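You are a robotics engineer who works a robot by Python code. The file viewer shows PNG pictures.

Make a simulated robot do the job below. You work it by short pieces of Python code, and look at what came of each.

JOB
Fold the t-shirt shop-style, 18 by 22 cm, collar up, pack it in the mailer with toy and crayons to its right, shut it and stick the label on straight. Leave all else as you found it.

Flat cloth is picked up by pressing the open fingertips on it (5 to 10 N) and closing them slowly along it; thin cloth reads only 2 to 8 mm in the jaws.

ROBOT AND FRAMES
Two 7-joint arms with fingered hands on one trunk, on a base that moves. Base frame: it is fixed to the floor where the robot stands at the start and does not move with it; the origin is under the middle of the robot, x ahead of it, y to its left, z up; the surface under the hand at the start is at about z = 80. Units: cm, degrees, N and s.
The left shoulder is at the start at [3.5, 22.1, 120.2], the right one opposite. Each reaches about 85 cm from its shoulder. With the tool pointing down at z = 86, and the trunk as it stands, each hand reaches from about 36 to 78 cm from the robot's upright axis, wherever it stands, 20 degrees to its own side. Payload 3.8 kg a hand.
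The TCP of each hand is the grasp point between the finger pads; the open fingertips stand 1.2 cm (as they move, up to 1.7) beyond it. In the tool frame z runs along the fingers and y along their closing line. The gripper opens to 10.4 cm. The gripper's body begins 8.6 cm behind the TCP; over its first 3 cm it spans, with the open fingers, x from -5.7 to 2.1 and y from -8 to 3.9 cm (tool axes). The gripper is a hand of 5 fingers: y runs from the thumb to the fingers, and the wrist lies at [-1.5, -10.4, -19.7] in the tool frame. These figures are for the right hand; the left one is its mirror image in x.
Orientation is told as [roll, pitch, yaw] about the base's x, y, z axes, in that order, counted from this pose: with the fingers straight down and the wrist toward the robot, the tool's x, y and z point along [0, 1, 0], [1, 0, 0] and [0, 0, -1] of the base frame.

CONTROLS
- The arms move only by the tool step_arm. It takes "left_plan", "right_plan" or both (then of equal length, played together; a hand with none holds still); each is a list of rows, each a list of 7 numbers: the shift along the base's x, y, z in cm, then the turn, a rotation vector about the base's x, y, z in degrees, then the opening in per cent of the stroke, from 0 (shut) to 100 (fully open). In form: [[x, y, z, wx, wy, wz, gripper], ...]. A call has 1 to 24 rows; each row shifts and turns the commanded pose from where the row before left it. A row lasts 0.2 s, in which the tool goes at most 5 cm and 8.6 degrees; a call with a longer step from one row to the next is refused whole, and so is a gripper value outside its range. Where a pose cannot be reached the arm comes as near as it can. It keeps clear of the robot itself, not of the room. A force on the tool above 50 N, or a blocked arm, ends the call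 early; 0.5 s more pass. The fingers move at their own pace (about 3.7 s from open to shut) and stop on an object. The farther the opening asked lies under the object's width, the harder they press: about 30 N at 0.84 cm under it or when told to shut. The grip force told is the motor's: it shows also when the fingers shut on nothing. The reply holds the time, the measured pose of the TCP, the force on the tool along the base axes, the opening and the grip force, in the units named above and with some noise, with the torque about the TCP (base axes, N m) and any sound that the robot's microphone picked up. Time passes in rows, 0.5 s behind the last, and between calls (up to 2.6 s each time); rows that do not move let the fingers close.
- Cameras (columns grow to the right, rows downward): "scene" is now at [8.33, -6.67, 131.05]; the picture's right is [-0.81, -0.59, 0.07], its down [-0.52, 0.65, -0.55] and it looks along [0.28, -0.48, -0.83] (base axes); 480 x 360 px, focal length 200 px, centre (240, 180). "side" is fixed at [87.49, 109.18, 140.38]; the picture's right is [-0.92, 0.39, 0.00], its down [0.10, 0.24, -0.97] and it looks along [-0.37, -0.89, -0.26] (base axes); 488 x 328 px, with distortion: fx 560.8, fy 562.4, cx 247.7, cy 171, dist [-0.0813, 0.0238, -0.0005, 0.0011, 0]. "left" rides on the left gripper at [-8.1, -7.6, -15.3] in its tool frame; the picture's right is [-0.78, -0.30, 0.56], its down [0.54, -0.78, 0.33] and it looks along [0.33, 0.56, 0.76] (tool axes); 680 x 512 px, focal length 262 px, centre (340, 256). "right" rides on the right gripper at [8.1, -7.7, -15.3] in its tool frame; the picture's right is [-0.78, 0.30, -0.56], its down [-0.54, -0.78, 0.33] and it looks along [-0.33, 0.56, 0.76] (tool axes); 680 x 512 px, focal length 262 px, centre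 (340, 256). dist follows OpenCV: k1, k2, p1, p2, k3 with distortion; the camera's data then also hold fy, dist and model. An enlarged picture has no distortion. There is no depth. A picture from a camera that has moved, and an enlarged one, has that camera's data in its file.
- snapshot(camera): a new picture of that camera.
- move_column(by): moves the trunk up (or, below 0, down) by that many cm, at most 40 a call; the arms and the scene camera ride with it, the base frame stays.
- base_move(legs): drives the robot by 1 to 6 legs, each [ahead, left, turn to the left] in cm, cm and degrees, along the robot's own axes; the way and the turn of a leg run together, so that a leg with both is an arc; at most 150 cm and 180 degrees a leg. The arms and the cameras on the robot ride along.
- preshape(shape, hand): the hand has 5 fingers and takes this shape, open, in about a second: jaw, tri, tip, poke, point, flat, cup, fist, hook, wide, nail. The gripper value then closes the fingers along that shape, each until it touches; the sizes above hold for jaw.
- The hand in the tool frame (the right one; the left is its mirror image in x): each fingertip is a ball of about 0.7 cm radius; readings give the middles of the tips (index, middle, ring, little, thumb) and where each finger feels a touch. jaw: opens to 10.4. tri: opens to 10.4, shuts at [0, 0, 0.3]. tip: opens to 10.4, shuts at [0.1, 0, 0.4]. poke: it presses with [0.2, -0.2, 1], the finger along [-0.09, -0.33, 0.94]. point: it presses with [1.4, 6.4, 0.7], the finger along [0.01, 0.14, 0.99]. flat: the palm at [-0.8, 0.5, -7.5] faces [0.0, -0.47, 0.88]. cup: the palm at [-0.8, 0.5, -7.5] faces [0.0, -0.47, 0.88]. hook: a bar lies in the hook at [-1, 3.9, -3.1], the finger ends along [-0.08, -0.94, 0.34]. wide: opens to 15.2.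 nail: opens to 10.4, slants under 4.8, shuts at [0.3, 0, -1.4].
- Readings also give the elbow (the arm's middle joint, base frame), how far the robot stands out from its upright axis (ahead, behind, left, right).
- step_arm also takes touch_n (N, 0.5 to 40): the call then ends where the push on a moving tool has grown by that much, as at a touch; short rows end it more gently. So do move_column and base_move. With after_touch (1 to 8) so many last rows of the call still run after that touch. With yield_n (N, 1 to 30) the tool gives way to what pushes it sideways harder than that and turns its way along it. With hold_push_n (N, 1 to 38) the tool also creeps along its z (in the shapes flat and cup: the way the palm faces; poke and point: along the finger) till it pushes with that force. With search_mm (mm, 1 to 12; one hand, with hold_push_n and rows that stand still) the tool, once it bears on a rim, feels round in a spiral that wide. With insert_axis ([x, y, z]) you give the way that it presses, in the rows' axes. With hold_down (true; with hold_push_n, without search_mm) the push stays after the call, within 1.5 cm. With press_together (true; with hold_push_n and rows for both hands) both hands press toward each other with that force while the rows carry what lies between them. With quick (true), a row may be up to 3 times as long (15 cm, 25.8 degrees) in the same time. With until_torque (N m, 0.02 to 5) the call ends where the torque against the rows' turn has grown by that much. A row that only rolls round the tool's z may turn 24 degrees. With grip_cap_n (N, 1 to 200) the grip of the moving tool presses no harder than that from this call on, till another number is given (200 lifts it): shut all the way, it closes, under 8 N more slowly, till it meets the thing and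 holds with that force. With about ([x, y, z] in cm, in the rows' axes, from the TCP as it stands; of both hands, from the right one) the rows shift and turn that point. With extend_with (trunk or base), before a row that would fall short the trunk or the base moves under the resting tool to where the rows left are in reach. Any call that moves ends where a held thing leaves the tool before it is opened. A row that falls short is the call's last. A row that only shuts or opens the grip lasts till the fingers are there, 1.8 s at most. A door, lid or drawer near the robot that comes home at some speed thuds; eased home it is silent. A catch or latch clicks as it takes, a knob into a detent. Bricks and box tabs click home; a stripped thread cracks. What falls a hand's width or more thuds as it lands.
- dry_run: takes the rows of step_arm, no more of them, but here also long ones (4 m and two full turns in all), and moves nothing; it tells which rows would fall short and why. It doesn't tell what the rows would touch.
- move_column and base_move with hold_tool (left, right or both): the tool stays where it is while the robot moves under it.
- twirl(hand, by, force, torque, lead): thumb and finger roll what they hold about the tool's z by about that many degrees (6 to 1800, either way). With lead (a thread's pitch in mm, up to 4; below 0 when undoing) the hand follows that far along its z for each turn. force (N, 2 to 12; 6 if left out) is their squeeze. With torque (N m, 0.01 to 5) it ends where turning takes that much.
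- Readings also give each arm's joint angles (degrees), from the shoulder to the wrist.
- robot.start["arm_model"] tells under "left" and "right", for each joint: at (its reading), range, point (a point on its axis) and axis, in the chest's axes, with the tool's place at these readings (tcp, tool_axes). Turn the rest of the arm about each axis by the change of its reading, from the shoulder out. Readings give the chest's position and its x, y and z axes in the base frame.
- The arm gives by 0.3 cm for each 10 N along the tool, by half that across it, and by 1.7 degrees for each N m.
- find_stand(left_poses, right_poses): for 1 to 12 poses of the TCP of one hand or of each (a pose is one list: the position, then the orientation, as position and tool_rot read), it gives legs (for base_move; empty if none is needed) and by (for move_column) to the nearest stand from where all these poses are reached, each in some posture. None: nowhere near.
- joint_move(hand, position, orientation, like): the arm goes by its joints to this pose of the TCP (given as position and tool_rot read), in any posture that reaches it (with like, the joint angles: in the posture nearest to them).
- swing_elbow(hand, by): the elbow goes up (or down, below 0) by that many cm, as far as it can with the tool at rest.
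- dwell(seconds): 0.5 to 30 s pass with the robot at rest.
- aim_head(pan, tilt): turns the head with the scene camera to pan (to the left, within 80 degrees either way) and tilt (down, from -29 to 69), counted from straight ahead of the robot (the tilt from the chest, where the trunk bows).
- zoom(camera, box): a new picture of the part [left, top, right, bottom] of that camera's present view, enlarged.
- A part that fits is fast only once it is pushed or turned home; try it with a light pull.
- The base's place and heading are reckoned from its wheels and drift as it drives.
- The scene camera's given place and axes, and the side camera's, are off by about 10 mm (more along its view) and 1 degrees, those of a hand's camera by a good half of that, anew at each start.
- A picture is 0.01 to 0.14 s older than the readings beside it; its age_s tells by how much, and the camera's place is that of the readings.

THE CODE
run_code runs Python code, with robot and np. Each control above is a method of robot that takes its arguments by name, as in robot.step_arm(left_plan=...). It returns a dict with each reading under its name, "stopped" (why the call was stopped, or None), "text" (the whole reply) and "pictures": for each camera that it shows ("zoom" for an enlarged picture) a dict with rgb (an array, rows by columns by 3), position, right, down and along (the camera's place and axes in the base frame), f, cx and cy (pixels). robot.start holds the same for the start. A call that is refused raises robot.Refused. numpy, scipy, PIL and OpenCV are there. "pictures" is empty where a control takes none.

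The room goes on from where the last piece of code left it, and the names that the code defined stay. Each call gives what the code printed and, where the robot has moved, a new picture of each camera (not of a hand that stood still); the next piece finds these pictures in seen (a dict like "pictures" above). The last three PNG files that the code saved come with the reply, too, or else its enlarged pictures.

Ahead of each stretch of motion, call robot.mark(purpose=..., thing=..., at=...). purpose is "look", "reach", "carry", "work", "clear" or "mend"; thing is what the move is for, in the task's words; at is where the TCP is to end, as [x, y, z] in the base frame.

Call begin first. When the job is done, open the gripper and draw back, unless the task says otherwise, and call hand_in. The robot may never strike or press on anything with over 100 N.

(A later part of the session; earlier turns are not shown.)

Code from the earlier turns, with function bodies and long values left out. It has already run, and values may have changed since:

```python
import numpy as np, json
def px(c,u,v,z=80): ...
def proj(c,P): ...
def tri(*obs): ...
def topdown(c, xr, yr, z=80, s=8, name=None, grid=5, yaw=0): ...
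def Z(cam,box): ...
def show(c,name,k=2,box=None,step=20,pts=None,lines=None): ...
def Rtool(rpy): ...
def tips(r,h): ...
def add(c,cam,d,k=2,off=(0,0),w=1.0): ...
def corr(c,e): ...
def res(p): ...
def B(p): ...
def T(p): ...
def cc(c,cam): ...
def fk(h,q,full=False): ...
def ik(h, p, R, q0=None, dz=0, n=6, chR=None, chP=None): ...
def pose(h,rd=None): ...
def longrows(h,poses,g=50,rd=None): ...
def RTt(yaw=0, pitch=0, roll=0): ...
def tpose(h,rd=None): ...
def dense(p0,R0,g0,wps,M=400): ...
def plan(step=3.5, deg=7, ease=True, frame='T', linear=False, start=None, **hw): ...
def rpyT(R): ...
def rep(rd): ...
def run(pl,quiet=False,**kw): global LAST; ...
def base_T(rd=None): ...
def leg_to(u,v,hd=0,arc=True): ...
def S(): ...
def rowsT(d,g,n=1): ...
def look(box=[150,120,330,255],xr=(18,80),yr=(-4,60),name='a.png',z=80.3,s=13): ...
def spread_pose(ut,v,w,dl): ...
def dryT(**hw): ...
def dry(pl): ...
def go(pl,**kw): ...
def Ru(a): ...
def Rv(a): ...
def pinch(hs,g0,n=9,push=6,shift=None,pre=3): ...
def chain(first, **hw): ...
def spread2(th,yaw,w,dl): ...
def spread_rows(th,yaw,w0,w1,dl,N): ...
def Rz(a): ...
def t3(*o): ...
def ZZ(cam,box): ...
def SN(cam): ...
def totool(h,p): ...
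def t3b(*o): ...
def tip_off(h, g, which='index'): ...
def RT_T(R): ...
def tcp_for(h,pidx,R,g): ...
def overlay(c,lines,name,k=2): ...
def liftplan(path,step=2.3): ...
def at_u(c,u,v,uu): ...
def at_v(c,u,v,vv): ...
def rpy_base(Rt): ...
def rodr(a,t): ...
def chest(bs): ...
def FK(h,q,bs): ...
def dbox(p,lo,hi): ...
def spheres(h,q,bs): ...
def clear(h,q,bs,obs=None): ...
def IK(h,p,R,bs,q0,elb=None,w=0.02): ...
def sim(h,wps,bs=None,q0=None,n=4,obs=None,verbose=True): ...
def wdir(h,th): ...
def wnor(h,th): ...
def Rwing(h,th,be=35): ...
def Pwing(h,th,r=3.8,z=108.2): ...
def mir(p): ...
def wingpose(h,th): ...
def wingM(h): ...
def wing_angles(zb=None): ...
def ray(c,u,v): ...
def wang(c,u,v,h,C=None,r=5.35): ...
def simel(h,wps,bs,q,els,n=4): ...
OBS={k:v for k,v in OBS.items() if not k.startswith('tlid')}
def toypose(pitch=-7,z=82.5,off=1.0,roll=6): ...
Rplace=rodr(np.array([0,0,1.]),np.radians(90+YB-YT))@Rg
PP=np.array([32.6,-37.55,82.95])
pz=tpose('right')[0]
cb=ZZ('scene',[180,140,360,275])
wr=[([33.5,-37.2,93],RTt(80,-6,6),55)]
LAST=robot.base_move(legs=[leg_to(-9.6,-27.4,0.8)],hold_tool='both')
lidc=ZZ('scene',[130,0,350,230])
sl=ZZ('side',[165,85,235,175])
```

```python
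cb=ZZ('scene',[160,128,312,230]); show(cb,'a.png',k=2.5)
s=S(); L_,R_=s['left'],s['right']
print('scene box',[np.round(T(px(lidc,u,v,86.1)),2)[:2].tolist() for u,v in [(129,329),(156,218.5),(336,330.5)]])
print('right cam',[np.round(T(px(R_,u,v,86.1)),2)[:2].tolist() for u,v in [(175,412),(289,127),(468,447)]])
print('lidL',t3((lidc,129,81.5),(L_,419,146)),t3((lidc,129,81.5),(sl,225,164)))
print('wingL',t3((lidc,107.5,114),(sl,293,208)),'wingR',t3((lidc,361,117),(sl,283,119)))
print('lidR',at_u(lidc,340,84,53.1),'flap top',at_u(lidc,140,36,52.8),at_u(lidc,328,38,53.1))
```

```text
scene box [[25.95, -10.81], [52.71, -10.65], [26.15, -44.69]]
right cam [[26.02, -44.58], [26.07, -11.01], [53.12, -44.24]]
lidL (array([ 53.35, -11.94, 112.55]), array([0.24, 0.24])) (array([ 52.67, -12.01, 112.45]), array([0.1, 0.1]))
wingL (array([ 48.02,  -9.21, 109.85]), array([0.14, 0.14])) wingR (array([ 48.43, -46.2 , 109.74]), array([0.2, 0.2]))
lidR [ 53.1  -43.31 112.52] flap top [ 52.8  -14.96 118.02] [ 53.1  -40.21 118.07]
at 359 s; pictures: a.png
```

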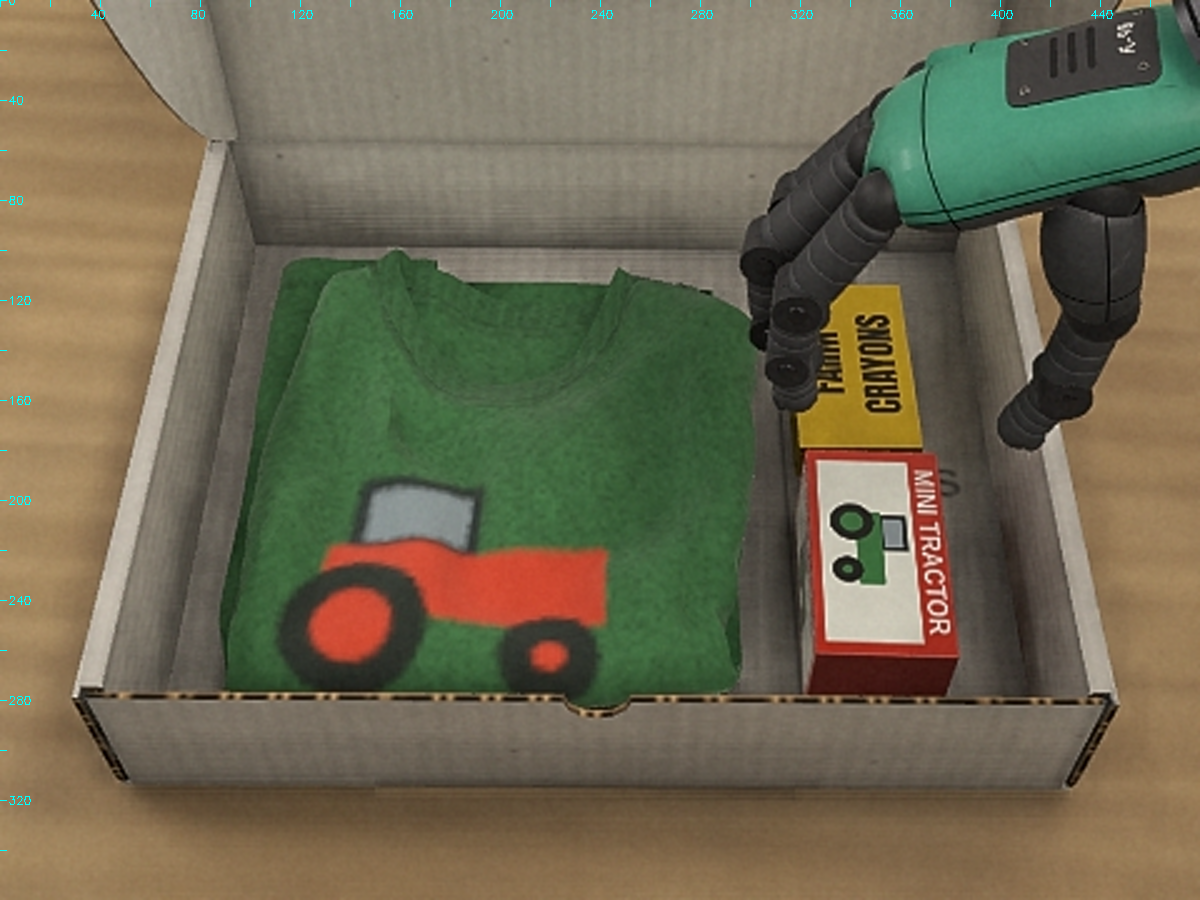

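```python
CF=np.array([52.9,0,112.5])
def fdir(th): t=np.radians(th); return np.array([-np.sin(t),0,np.cos(t)])
def fnor(th): t=np.radians(th); return np.array([np.cos(t),0,np.sin(t)])
def Rp(p,roll=0): return Rv(p)@RTt(0.4,0,roll)
print(np.round(Rp(-30),2),np.round(RTt(0,-30),2))
VLF,VRF=-17.6,-38.0
def lflap(th,p,r=3.9): return (CF+[-0.05,VLF,0]+r*fdir(th),Rp(p,-8))
def rclamp(th,r,uf=54.0,p=10,dz=0,g=None):
    R=Rp(p,10); Th=CF+[0.1,VRF,dz]+r*fdir(th)+0.85*fnor(th)
    d=(uf-Th[0])/np.cos(np.radians(p)); gg=(d-1.44)/10.4*100
    return (Th+R[:,1]*d/2-0.35*R[:,2],R,gg if g is None else g)
wl=[([44,-7,118],RTt(3,-10,-6),35),([49,-14,122],RTt(0,-3,-8),32),([52.6,VLF,121],Rp(0,-8),30)]
wr=[([37,-38.5,103],RTt(52,-4,7),50),([42,-38.5,116],RTt(20,0,9),42),(rclamp(85,4.5)[0]+[-1.5,0,8.5],Rp(10,10),38)]
OB3={k:v for k,v in OBS.items()}
sim('left',wl+[lflap(0,0),lflap(3,-14),lflap(40,-42),lflap(85,-58)])
sim('right',wr+[rclamp(t,r)[:2] for t,r in ((85,4.5),(120,4.1),(158,3.7))])
print([np.round(rclamp(t,r)[0],2).tolist()+[round(rclamp(t,r)[2],1)] for t,r in ((85,4.5),(120,4.1),(158,3.7))])
pl=plan(left=wl,right=wr,step=3.0); print(len(pl['left_plan'])); dry(pl)
```

```text
[[-0.01  0.87  0.5 ]
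 [ 1.    0.01  0.  ]
 [-0.    0.5  -0.87]] [[ 0.    0.87  0.5 ]
 [ 1.    0.    0.  ]
 [ 0.    0.5  -0.87]]
left [44.0, -7.0, 118.0] err 0.0 elbow [9.0, 20.0, 127.0] q [121, 63, -93, 114, 73, -72, 59] (9.8, 'lid', 'knuck')
left [49.0, -14.0, 122.0] err 0.0 elbow [16.0, 12.0, 130.0] q [121, 43, -91, 90, 83, -75, 53] (8.4, 'lid', 'knuck')
left [52.6, -17.6, 121.0] err 0.0 elbow [19.0, 8.0, 131.0] q [118, 32, -91, 76, 85, -75, 50] (7.2, 'lid', 'knuck')
left [52.8, -17.6, 116.4] err 0.0 elbow [19.0, 9.0, 129.0] q [115, 34, -93, 81, 82, -71, 53] (2.6, 'lid', 'knuck')
left [52.6, -17.6, 116.4] err 0.0 elbow [17.0, 12.0, 128.0] q [115, 41, -96, 96, 65, -63, 66] (2.6, 'lid', 'knuck')
left [50.3, -17.6, 115.5] err 0.0 elbow [15.0, 16.0, 124.0] q [107, 51, -98, 120, 18, -62, 94] (2.6, 'lid', 'knuck')
left [49.0, -17.6, 112.8] err 0.0 elbow [14.0, 16.0, 120.0] q [97, 53, -103, 124, -16, -68, 108] (4.4, 'lid', 'knuck')
right [37.0, -38.5, 103.0] err 0.0 elbow [11.0, -66.0, 103.0] q [42, 37, -22, 114, 71, -88, -5] (6.1, 'wingR2', 'knuck')
right [42.0, -38.5, 116.0] err 0.0 elbow [19.0, -62.0, 111.0] q [68, 28, -27, 105, 57, -104, 29] (5.2, 'wingR2', 'knuck')
right [49.9, -38.0, 122.1] err 0.0 elbow [23.0, -56.0, 120.0] q [90, 16, -35, 70, 49, -109, 36] (5.7, 'lid', 'knuck')
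right [51.4, -38.0, 113.6] err 0.0 elbow [22.0, -57.0, 115.0] q [79, 18, -36, 76, 47, -102, 37] (-0.7, 'lid', 'knuck')
right [51.6, -38.0, 111.1] err 0.0 elbow [21.0, -57.0, 113.0] q [76, 19, -37, 77, 46, -100, 37] (-1.9, 'lid', 'knuck')
right [52.5, -38.0, 109.4] err 0.0 elbow [21.0, -57.0, 113.0] q [75, 19, -38, 75, 45, -98, 36] (-1.6, 'lid', 'knuck')
[[51.36, -38.04, 113.6, np.float64(39.0)], [51.57, -38.04, 111.09, np.float64(34.7)], [52.47, -38.05, 109.45, np.float64(17.1)]]
13
13 rows: every row is in reach
at 359 s; pictures: scene, side
```

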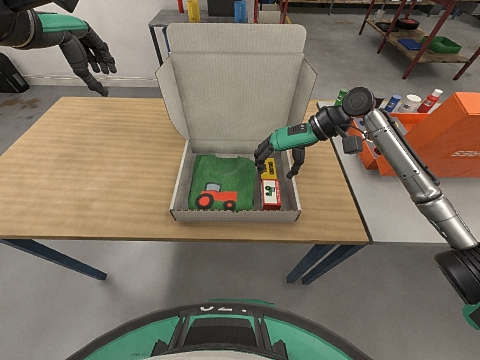

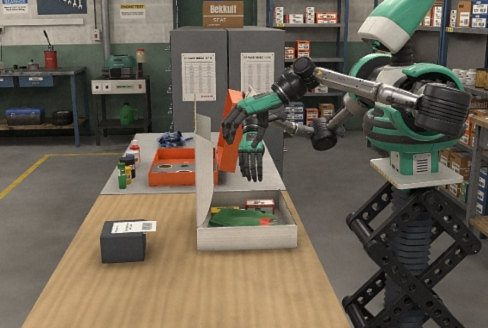

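```python
robot.mark(purpose='reach',thing='mailer tuck flap',at=B(lflap(0,0)[0]).tolist())
wl2=wl+[(*lflap(0,0),16)]; wr2=wr[:2]+[([46,-38.3,120.3],Rp(6,10),39),wr[2]]
pl=plan(left=wl2,right=wr2,step=2.8); print(len(pl['left_plan']))
pl['left_plan']+=rowsT([0,0,0],0,1); pl['right_plan']+=rowsT([0,0,0],38,1)
go(pl,grip_cap_n=10)
print(np.round(T(np.array(tips(LAST,'left'))),2))
sl=ZZ('side',[160,60,260,160]); show(sl,'b.png',k=2)
```

```text
15
16 rows: every row is in reach
  left T [ 52.93 -17.58 116.36] rpy [-7.8  0.2  0.2] F [-0.26 -0.5  -0.8 ] w 0.0 gf 9.9
  right T [ 49.88 -37.99 122.12] rpy [10.2 10.1  0.5] F [-0.03 -0.54 -0.7 ] w 3.98 gf 0.2
  t 363.7 stopped None ['left_touch: [[-0.63, -0.24, 0.38], -, [2.68, -0.23, 0.15], [4.38, -0.25, -1.14], [0.01, -0.56, 0.32]]', "left joints allow a turn about the tool's z of: [90.0, -80.0]", "right joints allow a turn about the tool's z of: [70.0, -80.0]"]
[[ 53.22 -18.21 116.03]
 [ 53.38 -16.54 115.9 ]
 [ 53.21 -14.87 115.93]
 [ 53.14 -13.14 116.97]
 [ 51.92 -17.64 116.06]]
at 364 s; pictures: scene, right, left, side, b.png
```

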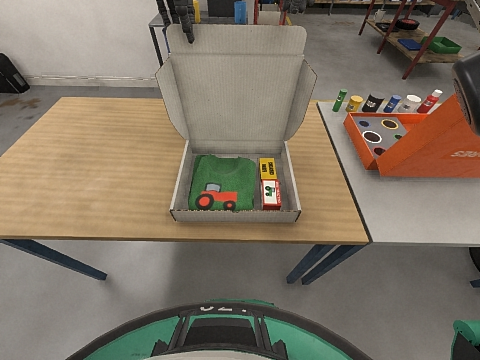

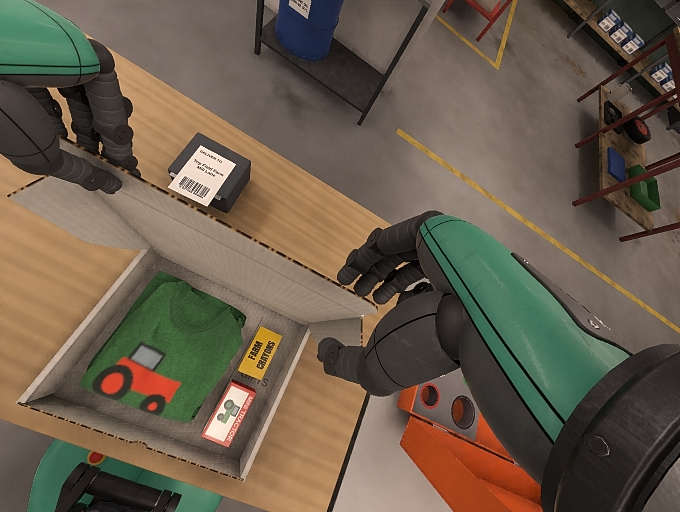

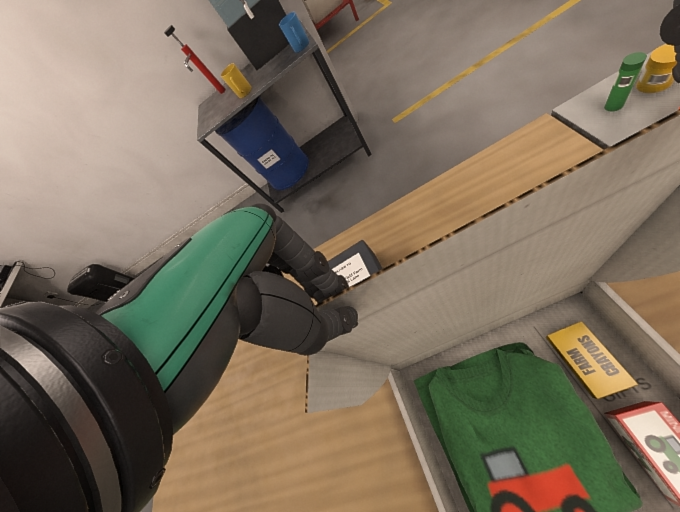

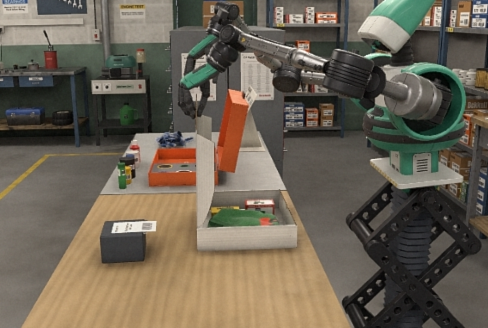

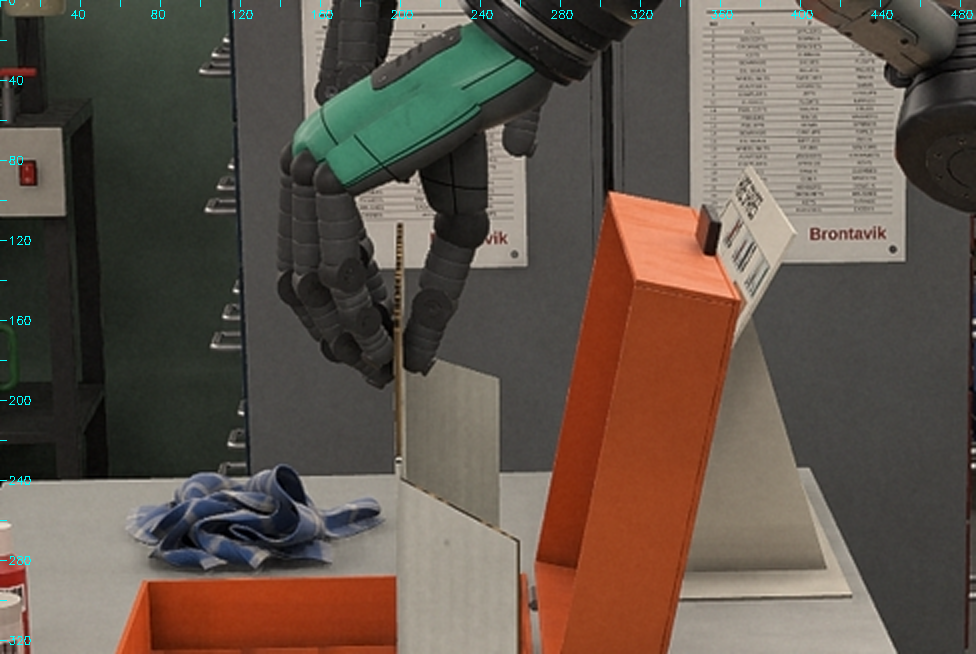

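```python
ZL2=ZZ('right',[150,125,270,215]); show(ZL2,'c.png',k=1.5,step=40)
CL=np.array([52.6,VLF,112.5])
def lflap(th,p,r=3.55):
    R=Rp(p,-8); return (CL+r*fdir(th)+R@np.array([0,0.33,-0.36]),R)
print(np.round(lflap(0,0)[0],2),tpose('left')[0])
robot.mark(purpose='work',thing='mailer tuck flap',at=B(lflap(85,-58)[0]).tolist())
pl=plan(left=[(*lflap(t,p),0) for t,p in ((4,-13),(15,-26),(30,-37),(48,-46),(66,-53),(85,-58))],step=0.6,deg=5.5); print(len(pl['left_plan']))
go(pl)
print(LAST['left_torque'])
sl=ZZ('side',[160,60,260,160]); show(sl,'b.png',k=2)
lidc=ZZ('scene',[130,0,350,230]); show(lidc,'a.png',k=2)
```

```text
[ 52.93 -17.55 116.41] [ 52.93 -17.58 116.36]
14
14 rows: every row is in reach
  left T [ 48.52 -17.52 114.33] rpy [ -9.1 -58.8   0.9] F [-2.87  1.06 14.  ] w 0.0 gf 10.4
  right T [ 49.7  -37.97 122.21] rpy [10.2 10.   0.5] F [-0.03  0.1  -0.8 ] w 3.98 gf 0.0
  t 366.8 stopped None ['left_touch: [[-0.58, -0.02, 0.5], [1.07, 0.02, 0.31], [2.75, 0.03, 0.14], [4.25, 0.01, -1.2], [0.06, -0.27, 0.23]]', "left joints allow a turn about the tool's z of: [330.0, -100.0]"]
[0.22, -0.16, 0.06]
at 367 s; pictures: scene, left, side, c.png, b.png, a.png
```

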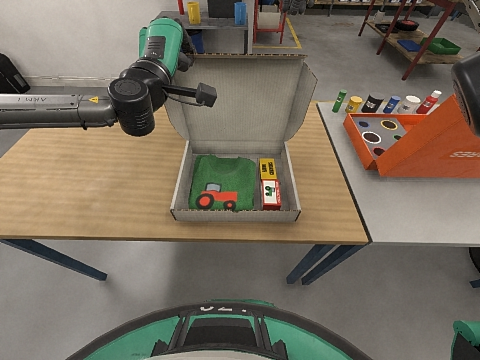

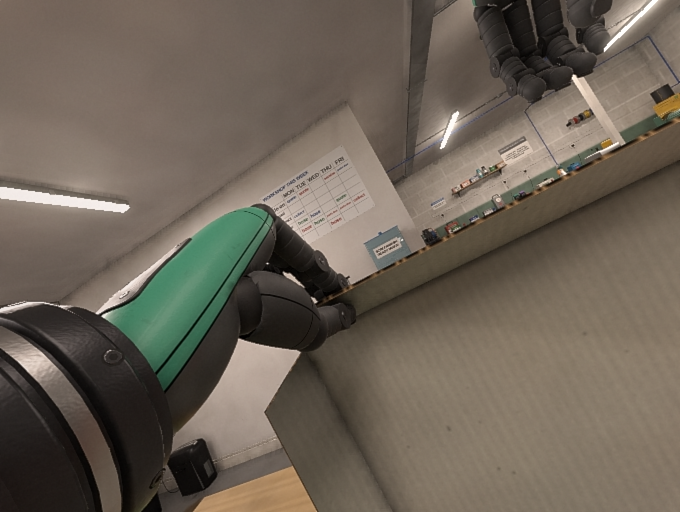

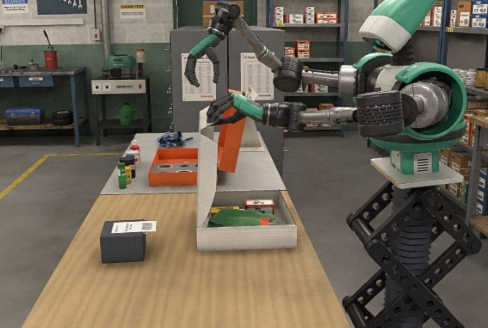

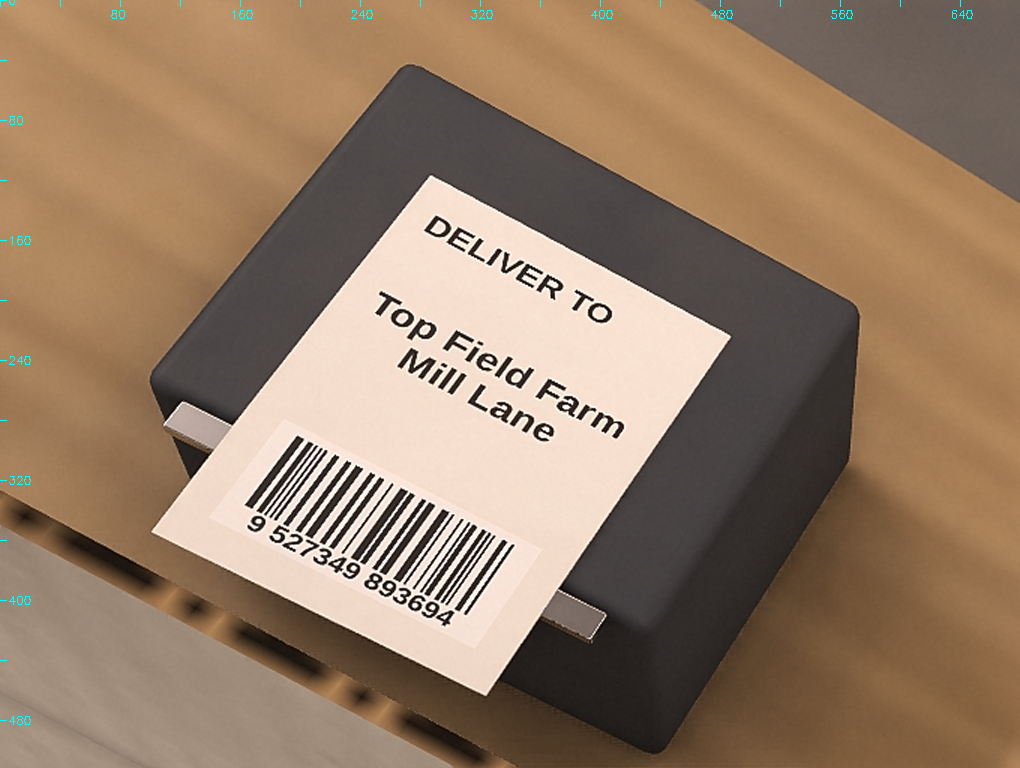

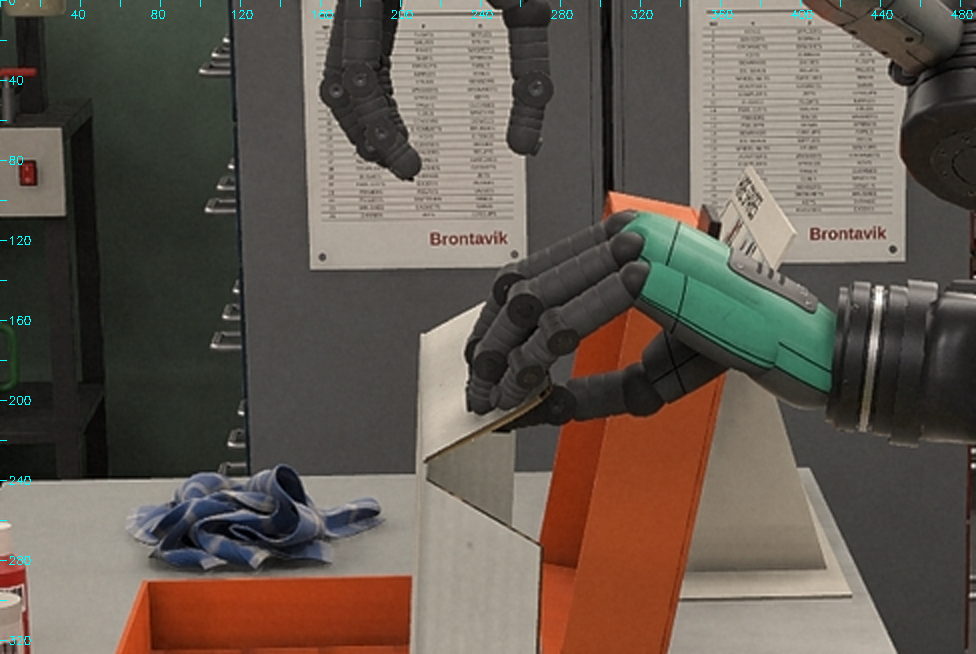

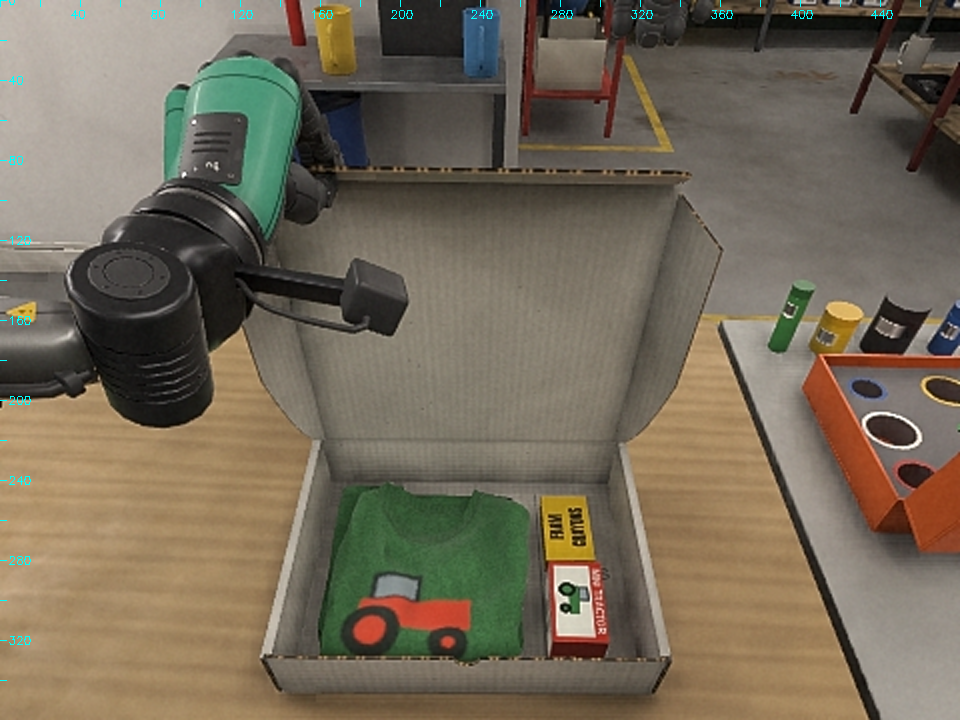

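```python
cr_=at_v(sl,212.5,230,-12.0); ed_=at_v(sl,275,193,-14.5); print(cr_,ed_,np.degrees(np.arctan2(cr_[0]-ed_[0],ed_[2]-cr_[2])))
crR=at_v(sl,210,166,-43.2); print('right crease',crR)
print(np.round(T(np.array(tips(LAST,'left'))),2))
CF=np.array([52.4,0,112.45])
def rclamp(th,r,p=10,dz=0,dg=0,gap=1.0):
    R=Rp(p,10); Th=CF+[0,VRF,dz]+r*fdir(th)+0.85*fnor(th)
    d=(CF[0]+gap-Th[0])/np.cos(np.radians(p)); gg=(d-1.44)/10.4*100
    return (Th+R[:,1]*d/2-0.35*R[:,2],R,float(gg+dg))
pl_=tpose('left')
wl=[(pl_[0]+[0.1,0,-0.6],pl_[1],0),(pl_[0]+[0.3,0,-1.35],Rv(-3)@pl_[1],0)]
wr=[rclamp(80,4.5,dz=4.0,dg=3),rclamp(80,4.5,dz=0.5,dg=3)]
go(plan(left=wl,right=wr,step=1.5))
print(np.round(T(np.array(tips(LAST,'right'))),2))
sl=ZZ('side',[160,60,260,160]); show(sl,'b.png',k=2)
```

```text
[ 51.22 -12.   112.28] [ 46.24 -14.5  114.7 ] 64.0828540913035
right crease [ 51.77 -43.2  112.33]
[[ 49.09 -18.2  114.55]
 [ 49.15 -16.49 114.48]
 [ 49.22 -14.83 114.43]
 [ 48.2  -13.14 114.93]
 [ 48.36 -17.56 113.51]]
7 rows: every row is in reach
  left T [ 48.78 -17.53 113.3 ] rpy [ -9.1 -63.1   1. ] F [-1.92  1.37 18.5 ] w 0.0 gf 10.8
  right T [ 50.94 -38.14 114.28] rpy [10.2 10.   0.5] F [ 0.22 -0.03 -0.8 ] w 4.2 gf 0.1
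  t 369.4 stopped None ['left_touch: [[-0.55, 0.12, 0.7], [1.47, 0.31, 0.8], [2.73, 0.15, 0.21], [4.35, -0.21, -1.05], [-0.13, -1.01, -1.88]]', "left joints allow a turn about the tool's z of: [330.0, -100.0]", "right joints allow a turn about the tool's z of: [80.0, -80.0]"]
[[ 53.69 -37.42 113.48]
 [ 53.69 -39.09 113.2 ]
 [ 53.74 -40.82 113.37]
 [ 54.06 -42.43 114.2 ]
 [ 48.05 -38.1  114.5 ]]
at 369 s; pictures: scene, right, left, side, b.png
```

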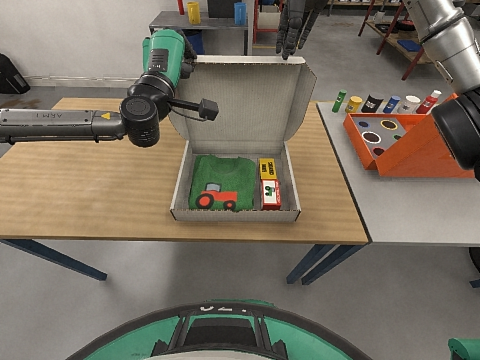

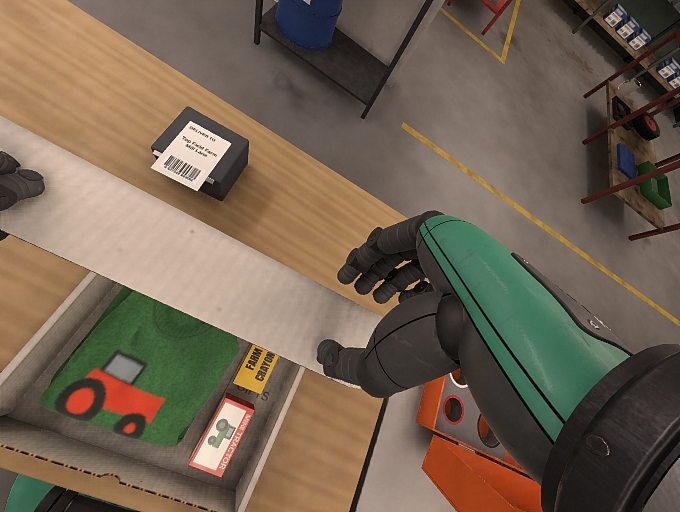

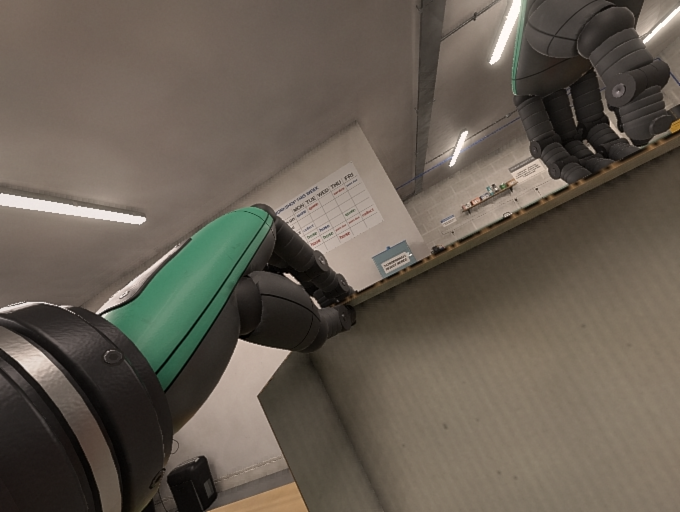

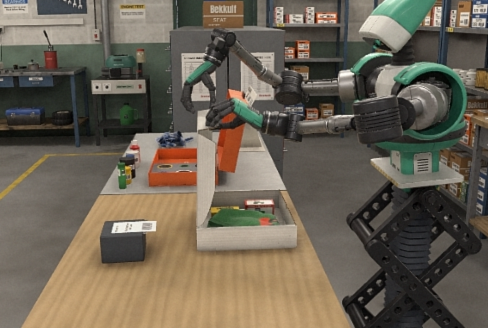

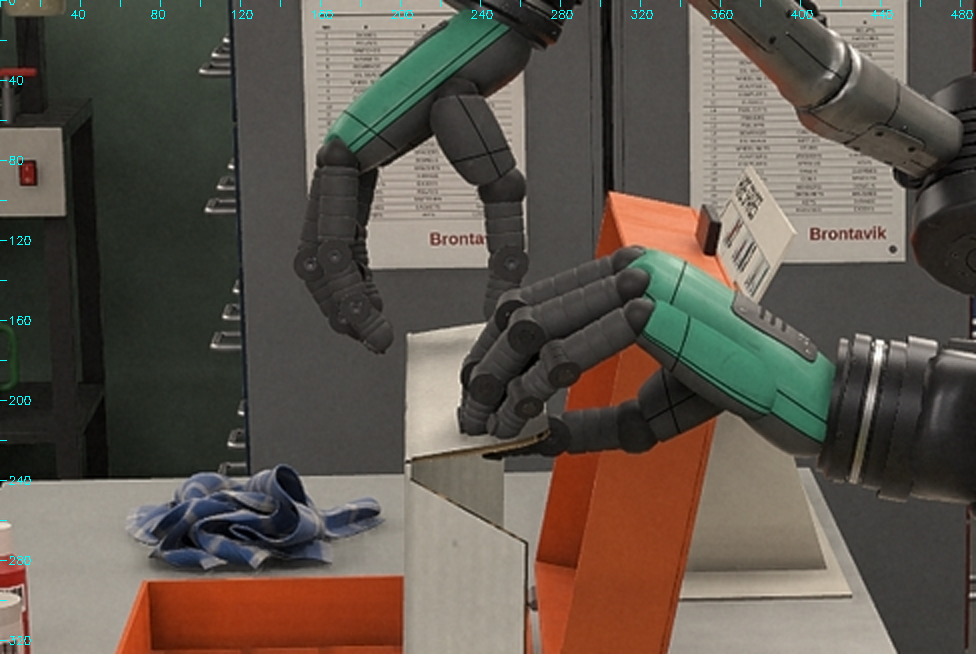

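```python
CF=np.array([52.35,0,112.4])
pr_=tpose('right'); tgt=rclamp(86,4.5,dg=3); d=tgt[0]-pr_[0]; print(d)
rr=rowsT(d,tgt[2],3)+rowsT([0,0,0],tgt[2],6)
rl=rowsT([0,0,0.2],6,1)+rowsT([0,0,0.3],12,1)+rowsT([0,0,0.4],18,1)+rowsT([-0.2,0,0.5],24,1)+rowsT([-0.8,0,0.4],30,1)+rowsT([-1.4,0.2,0.2],32,1)+rowsT([-1.6,0.4,0],32,1)+rowsT([-1.4,0.6,0],32,1)+rowsT([-0.8,0.5,0],32,1)
robot.mark(purpose='work',thing='mailer tuck flap',at=B(tgt[0]).tolist())
go({'left_plan':rl,'right_plan':rr},grip_cap_n=25)
print(np.round(T(np.array(tips(LAST,'right'))),2))
sl=ZZ('side',[160,60,260,160]); show(sl,'b.png',k=2)
```

```text
[-0.25  0.1  -0.86]
9 rows: every row is in reach
  left T [ 42.92 -15.9  114.03] rpy [ -9.  -61.2   0.9] F [-0.38  0.19 -0.5 ] w 3.28 gf 0.1
  right T [ 50.91 -38.05 113.62] rpy [10.3 10.3  0.6] F [-1.33 -1.07  5.3 ] w 4.23 gf 0.0
  t 371.7 stopped None ['right_touch: [-, -, -, -, [-0.61, -3.22, 1.16]]', "left joints allow a turn about the tool's z of: [80.0, -80.0]", "right joints allow a turn about the tool's z of: [80.0, -80.0]"]
[[ 53.72 -37.35 112.8 ]
 [ 53.66 -38.99 112.52]
 [ 53.71 -40.72 112.69]
 [ 54.03 -42.33 113.51]
 [ 47.89 -38.   113.87]]
at 372 s; pictures: scene, right, left, side, b.png
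```

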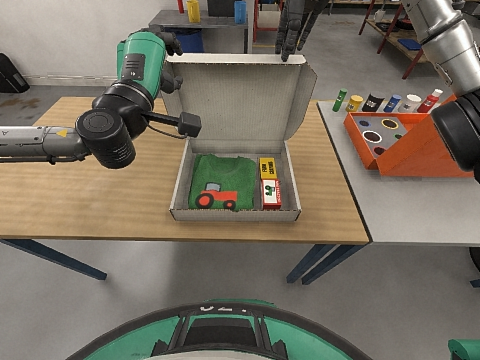

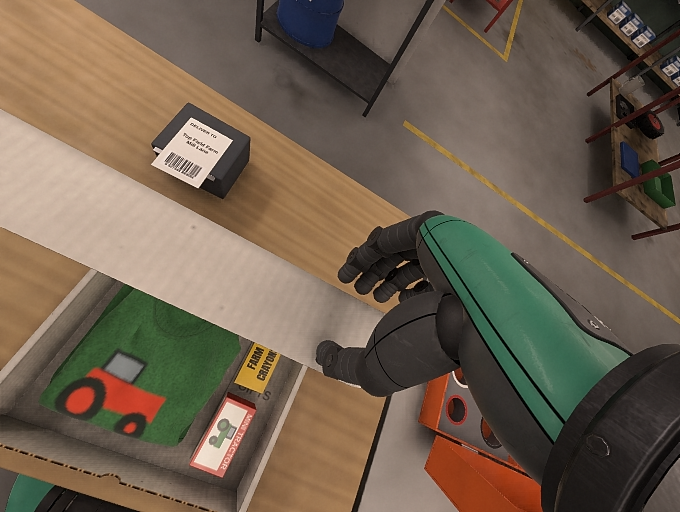

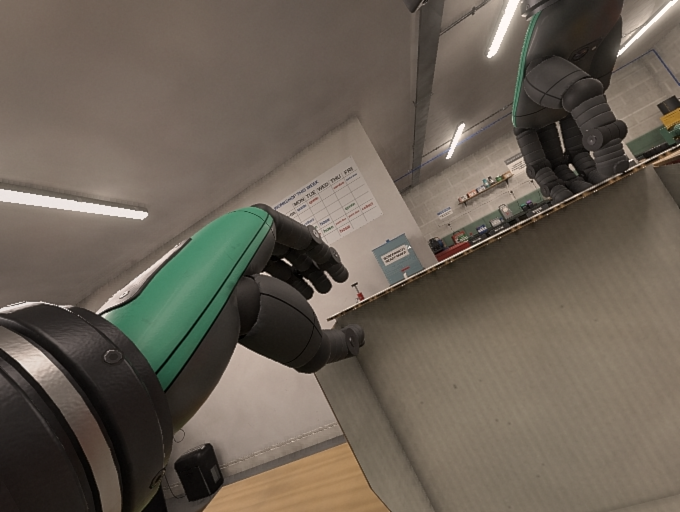

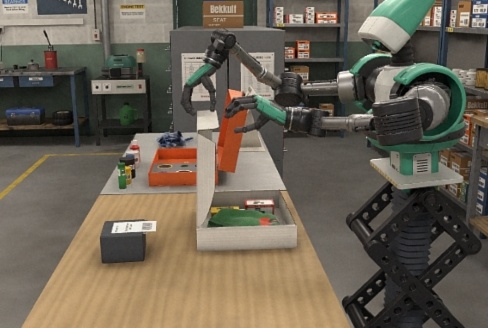

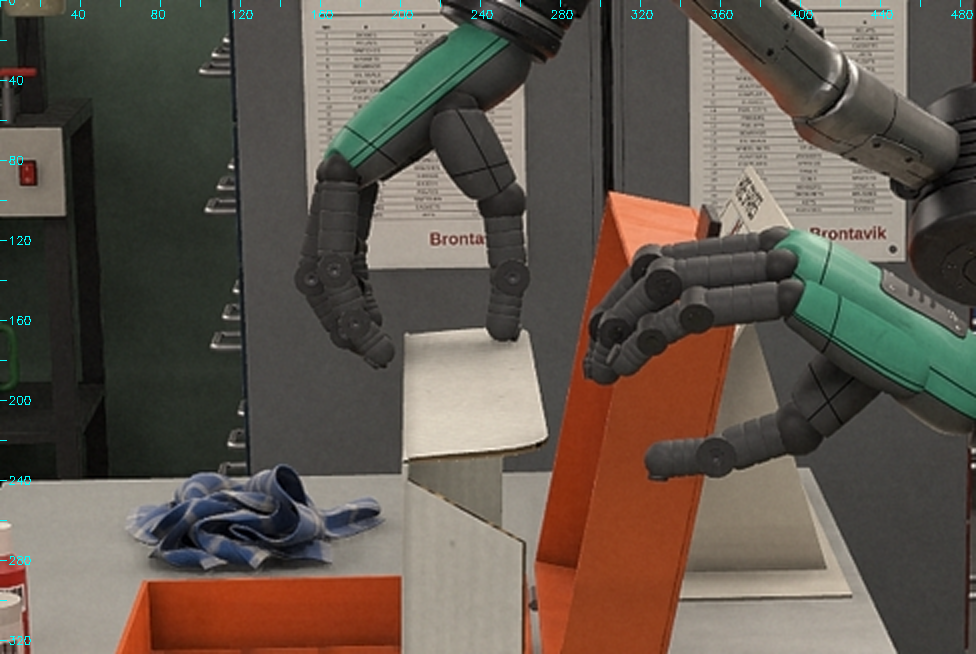

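```python
wr=[rclamp(t,r,dg=g) for t,r,g in ((100,4.35,1),(115,4.2,0),(130,4.0,-0.5),(145,3.85,-1),(160,3.7,-1.5))]
print([round(w[2],1) for w in wr])
robot.mark(purpose='work',thing='mailer tuck flap',at=B(wr[-1][0]).tolist())
pl=plan(right=wr,step=0.5); print(len(pl['right_plan']),[round(r[6],1) for r in pl['right_plan']])
go(pl)
print(np.round(T(np.array(tips(LAST,'right'))),2))
sl=ZZ('side',[160,60,260,160]); show(sl,'b.png',k=2)
```

```text
[40.2, 36.6, 30.7, 23.3, 14.6]
11 [41.8, 41.1, 40.4, 39.1, 37.5, 35.3, 32.3, 28.6, 24.1, 17.9, 14.6]
11 rows: every row is in reach
  left T [ 42.92 -15.88 114.03] rpy [ -9.1 -61.2   1. ] F [-0.38  0.19 -0.5 ] w 3.28 gf 0.1
  right T [ 51.85 -38.03 109.4 ] rpy [9.9 9.7 0.1] F [-0.95 -0.31  6.2 ] w 3.63 gf 5.1
  t 374.2 stopped None ['right_touch: [-, -, [-2.73, 1.68, 0.08], -, [0.0, -1.88, 0.54]]', "right joints allow a turn about the tool's z of: [80.0, -80.0]"]
[[ 54.11 -37.39 108.92]
 [ 54.12 -39.03 108.4 ]
 [ 54.01 -40.68 108.45]
 [ 54.37 -42.37 109.42]
 [ 49.58 -37.86 109.63]]
at 374 s; pictures: scene, right, side, b.png
```

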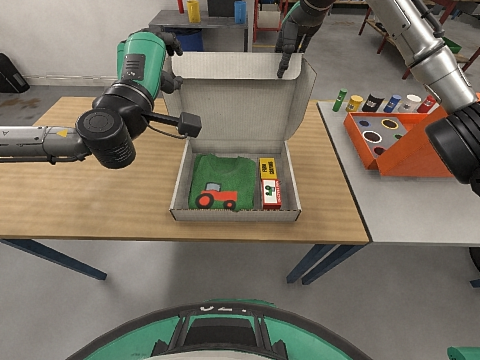

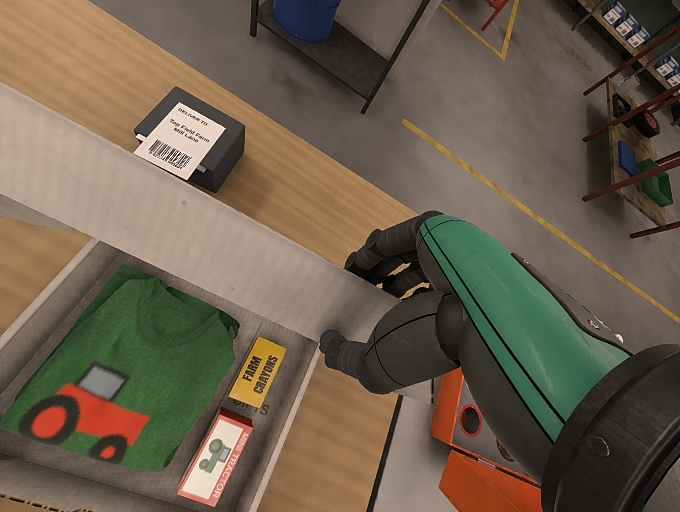

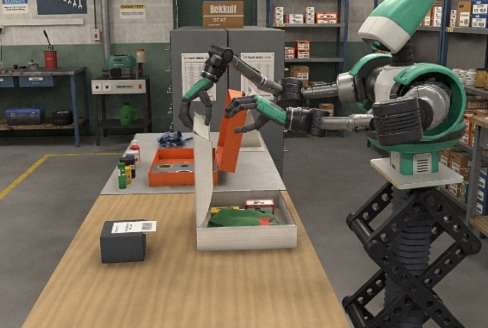

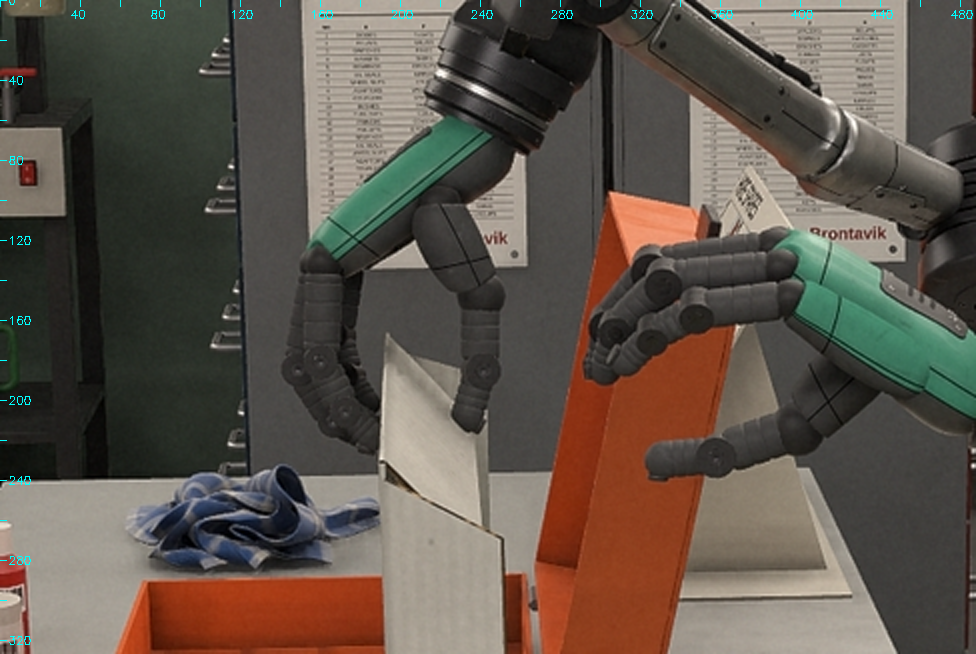

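```python
go({'right_plan':rowsT([0,0,0],15,1)+rowsT([0,0,0],15,2)})
print(np.round(T(np.array(tips(LAST,'right'))),2))
sl=ZZ('side',[175,90,235,150]); show(sl,'b.png',k=2)
```

```text
3 rows: every row is in reach
  left T [ 42.92 -15.88 114.03] rpy [ -9.1 -61.2   1. ] F [-0.38  0.19 -0.5 ] w 3.28 gf 0.1
  right T [ 51.85 -38.02 109.37] rpy [9.9 9.7 0.1] F [-0.82 -0.37  5.8 ] w 3.63 gf 4.8
  t 374.9 stopped None ['right_touch: [-, -, [-2.68, 1.69, 0.11], -, [0.06, -1.82, 0.48]]', "right joints allow a turn about the tool's z of: [80.0, -80.0]"]
[[ 54.11 -37.38 108.89]
 [ 54.11 -39.02 108.37]
 [ 54.   -40.67 108.42]
 [ 54.37 -42.36 109.39]
 [ 49.58 -37.85 109.6 ]]
at 375 s; pictures: scene, side, b.png
```

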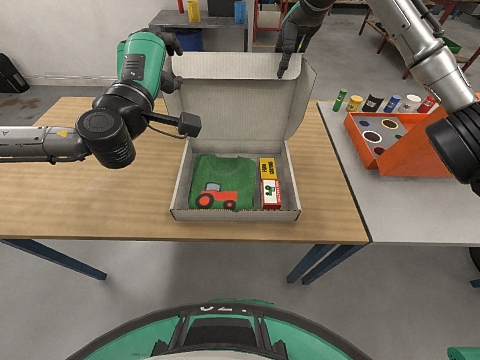

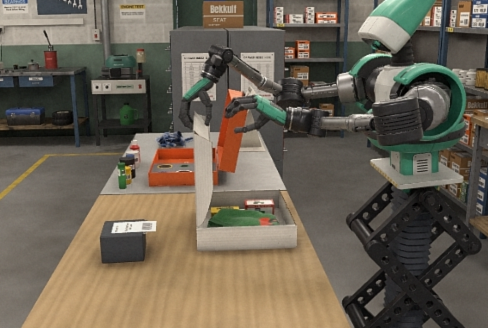

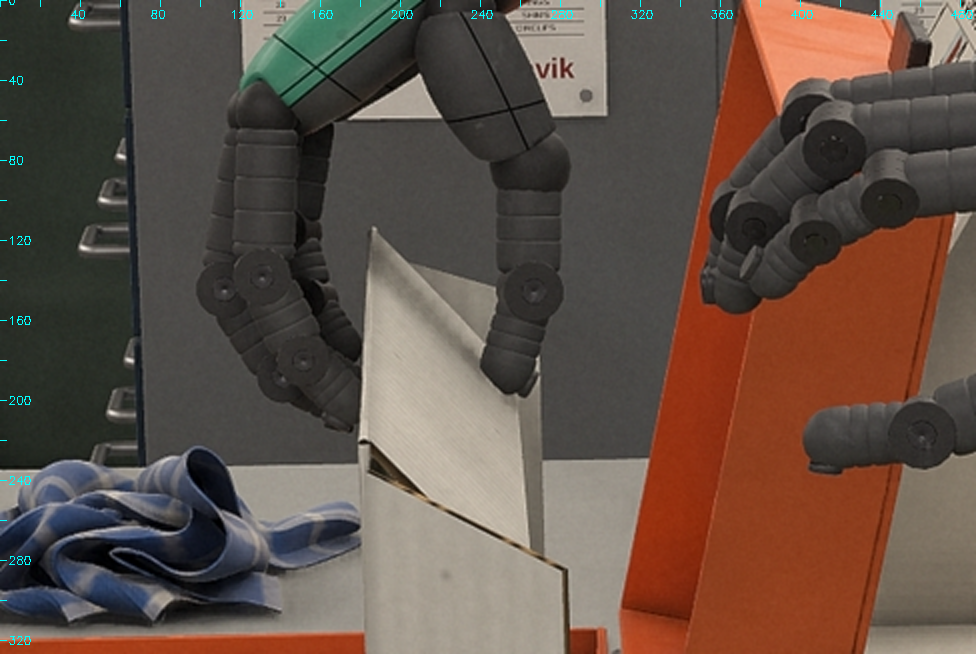

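```python
go({'right_plan':rowsT([0,0,0],5,1)},grip_cap_n=14)
print([l for l in LAST['text'].split('\n') if l.startswith('right_') or 'squeez' in l or 'grip' in l])
sl=ZZ('side',[175,90,235,150]); show(sl,'b.png',k=2)
```

```text
1 rows: every row is in reach
  left T [ 42.92 -15.88 114.03] rpy [ -9.1 -61.2   1. ] F [-0.38  0.19 -0.6 ] w 3.28 gf 0.1
  right T [ 51.85 -38.02 109.36] rpy [9.9 9.7 0.1] F [-0.82 -0.37  5.7 ] w 3.63 gf 4.6
  t 375.3 stopped None ['right_touch: [-, -, [-2.69, 1.62, 0.05], -, [-0.07, -1.8, 0.48]]', "right joints allow a turn about the tool's z of: [80.0, -80.0]"]
['left_grip_width: 3.28', 'left_grip_force: 0.1', 'right_position: [37.47, -52.25, 109.36]', 'right_tool_rot: [9.9, 9.7, -18.0]', 'right_ft_force: [-0.9, -0.1, 5.7]', 'right_mean force: [-0.9, -0.09, 5.81]', 'right_torque: [0.06, 0.07, 0.05]', 'right_grip_width: 3.63', 'right_grip_force: 4.6', 'right_shape: jaw', 'right_fingertips: [[0.61, 2.31, 0.2], [-1.09, 2.4, 0.42], [-2.71, 2.28, 0.11], [-4.2, 2.47, -1.18], [0.15, -2.28, 0.18]]', 'right_touch: [-, -, [-2.69, 1.62, 0.05], -, [-0.07, -1.8, 0.48]]', 'right_joint angles: [80.2, 25.1, -49.2, 77.2, 55.3, -92.5, 41.6]', 'right_elbow: [1.28, -63.49, 115.1]']
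at 375 s; pictures: scene, side, b.png
```

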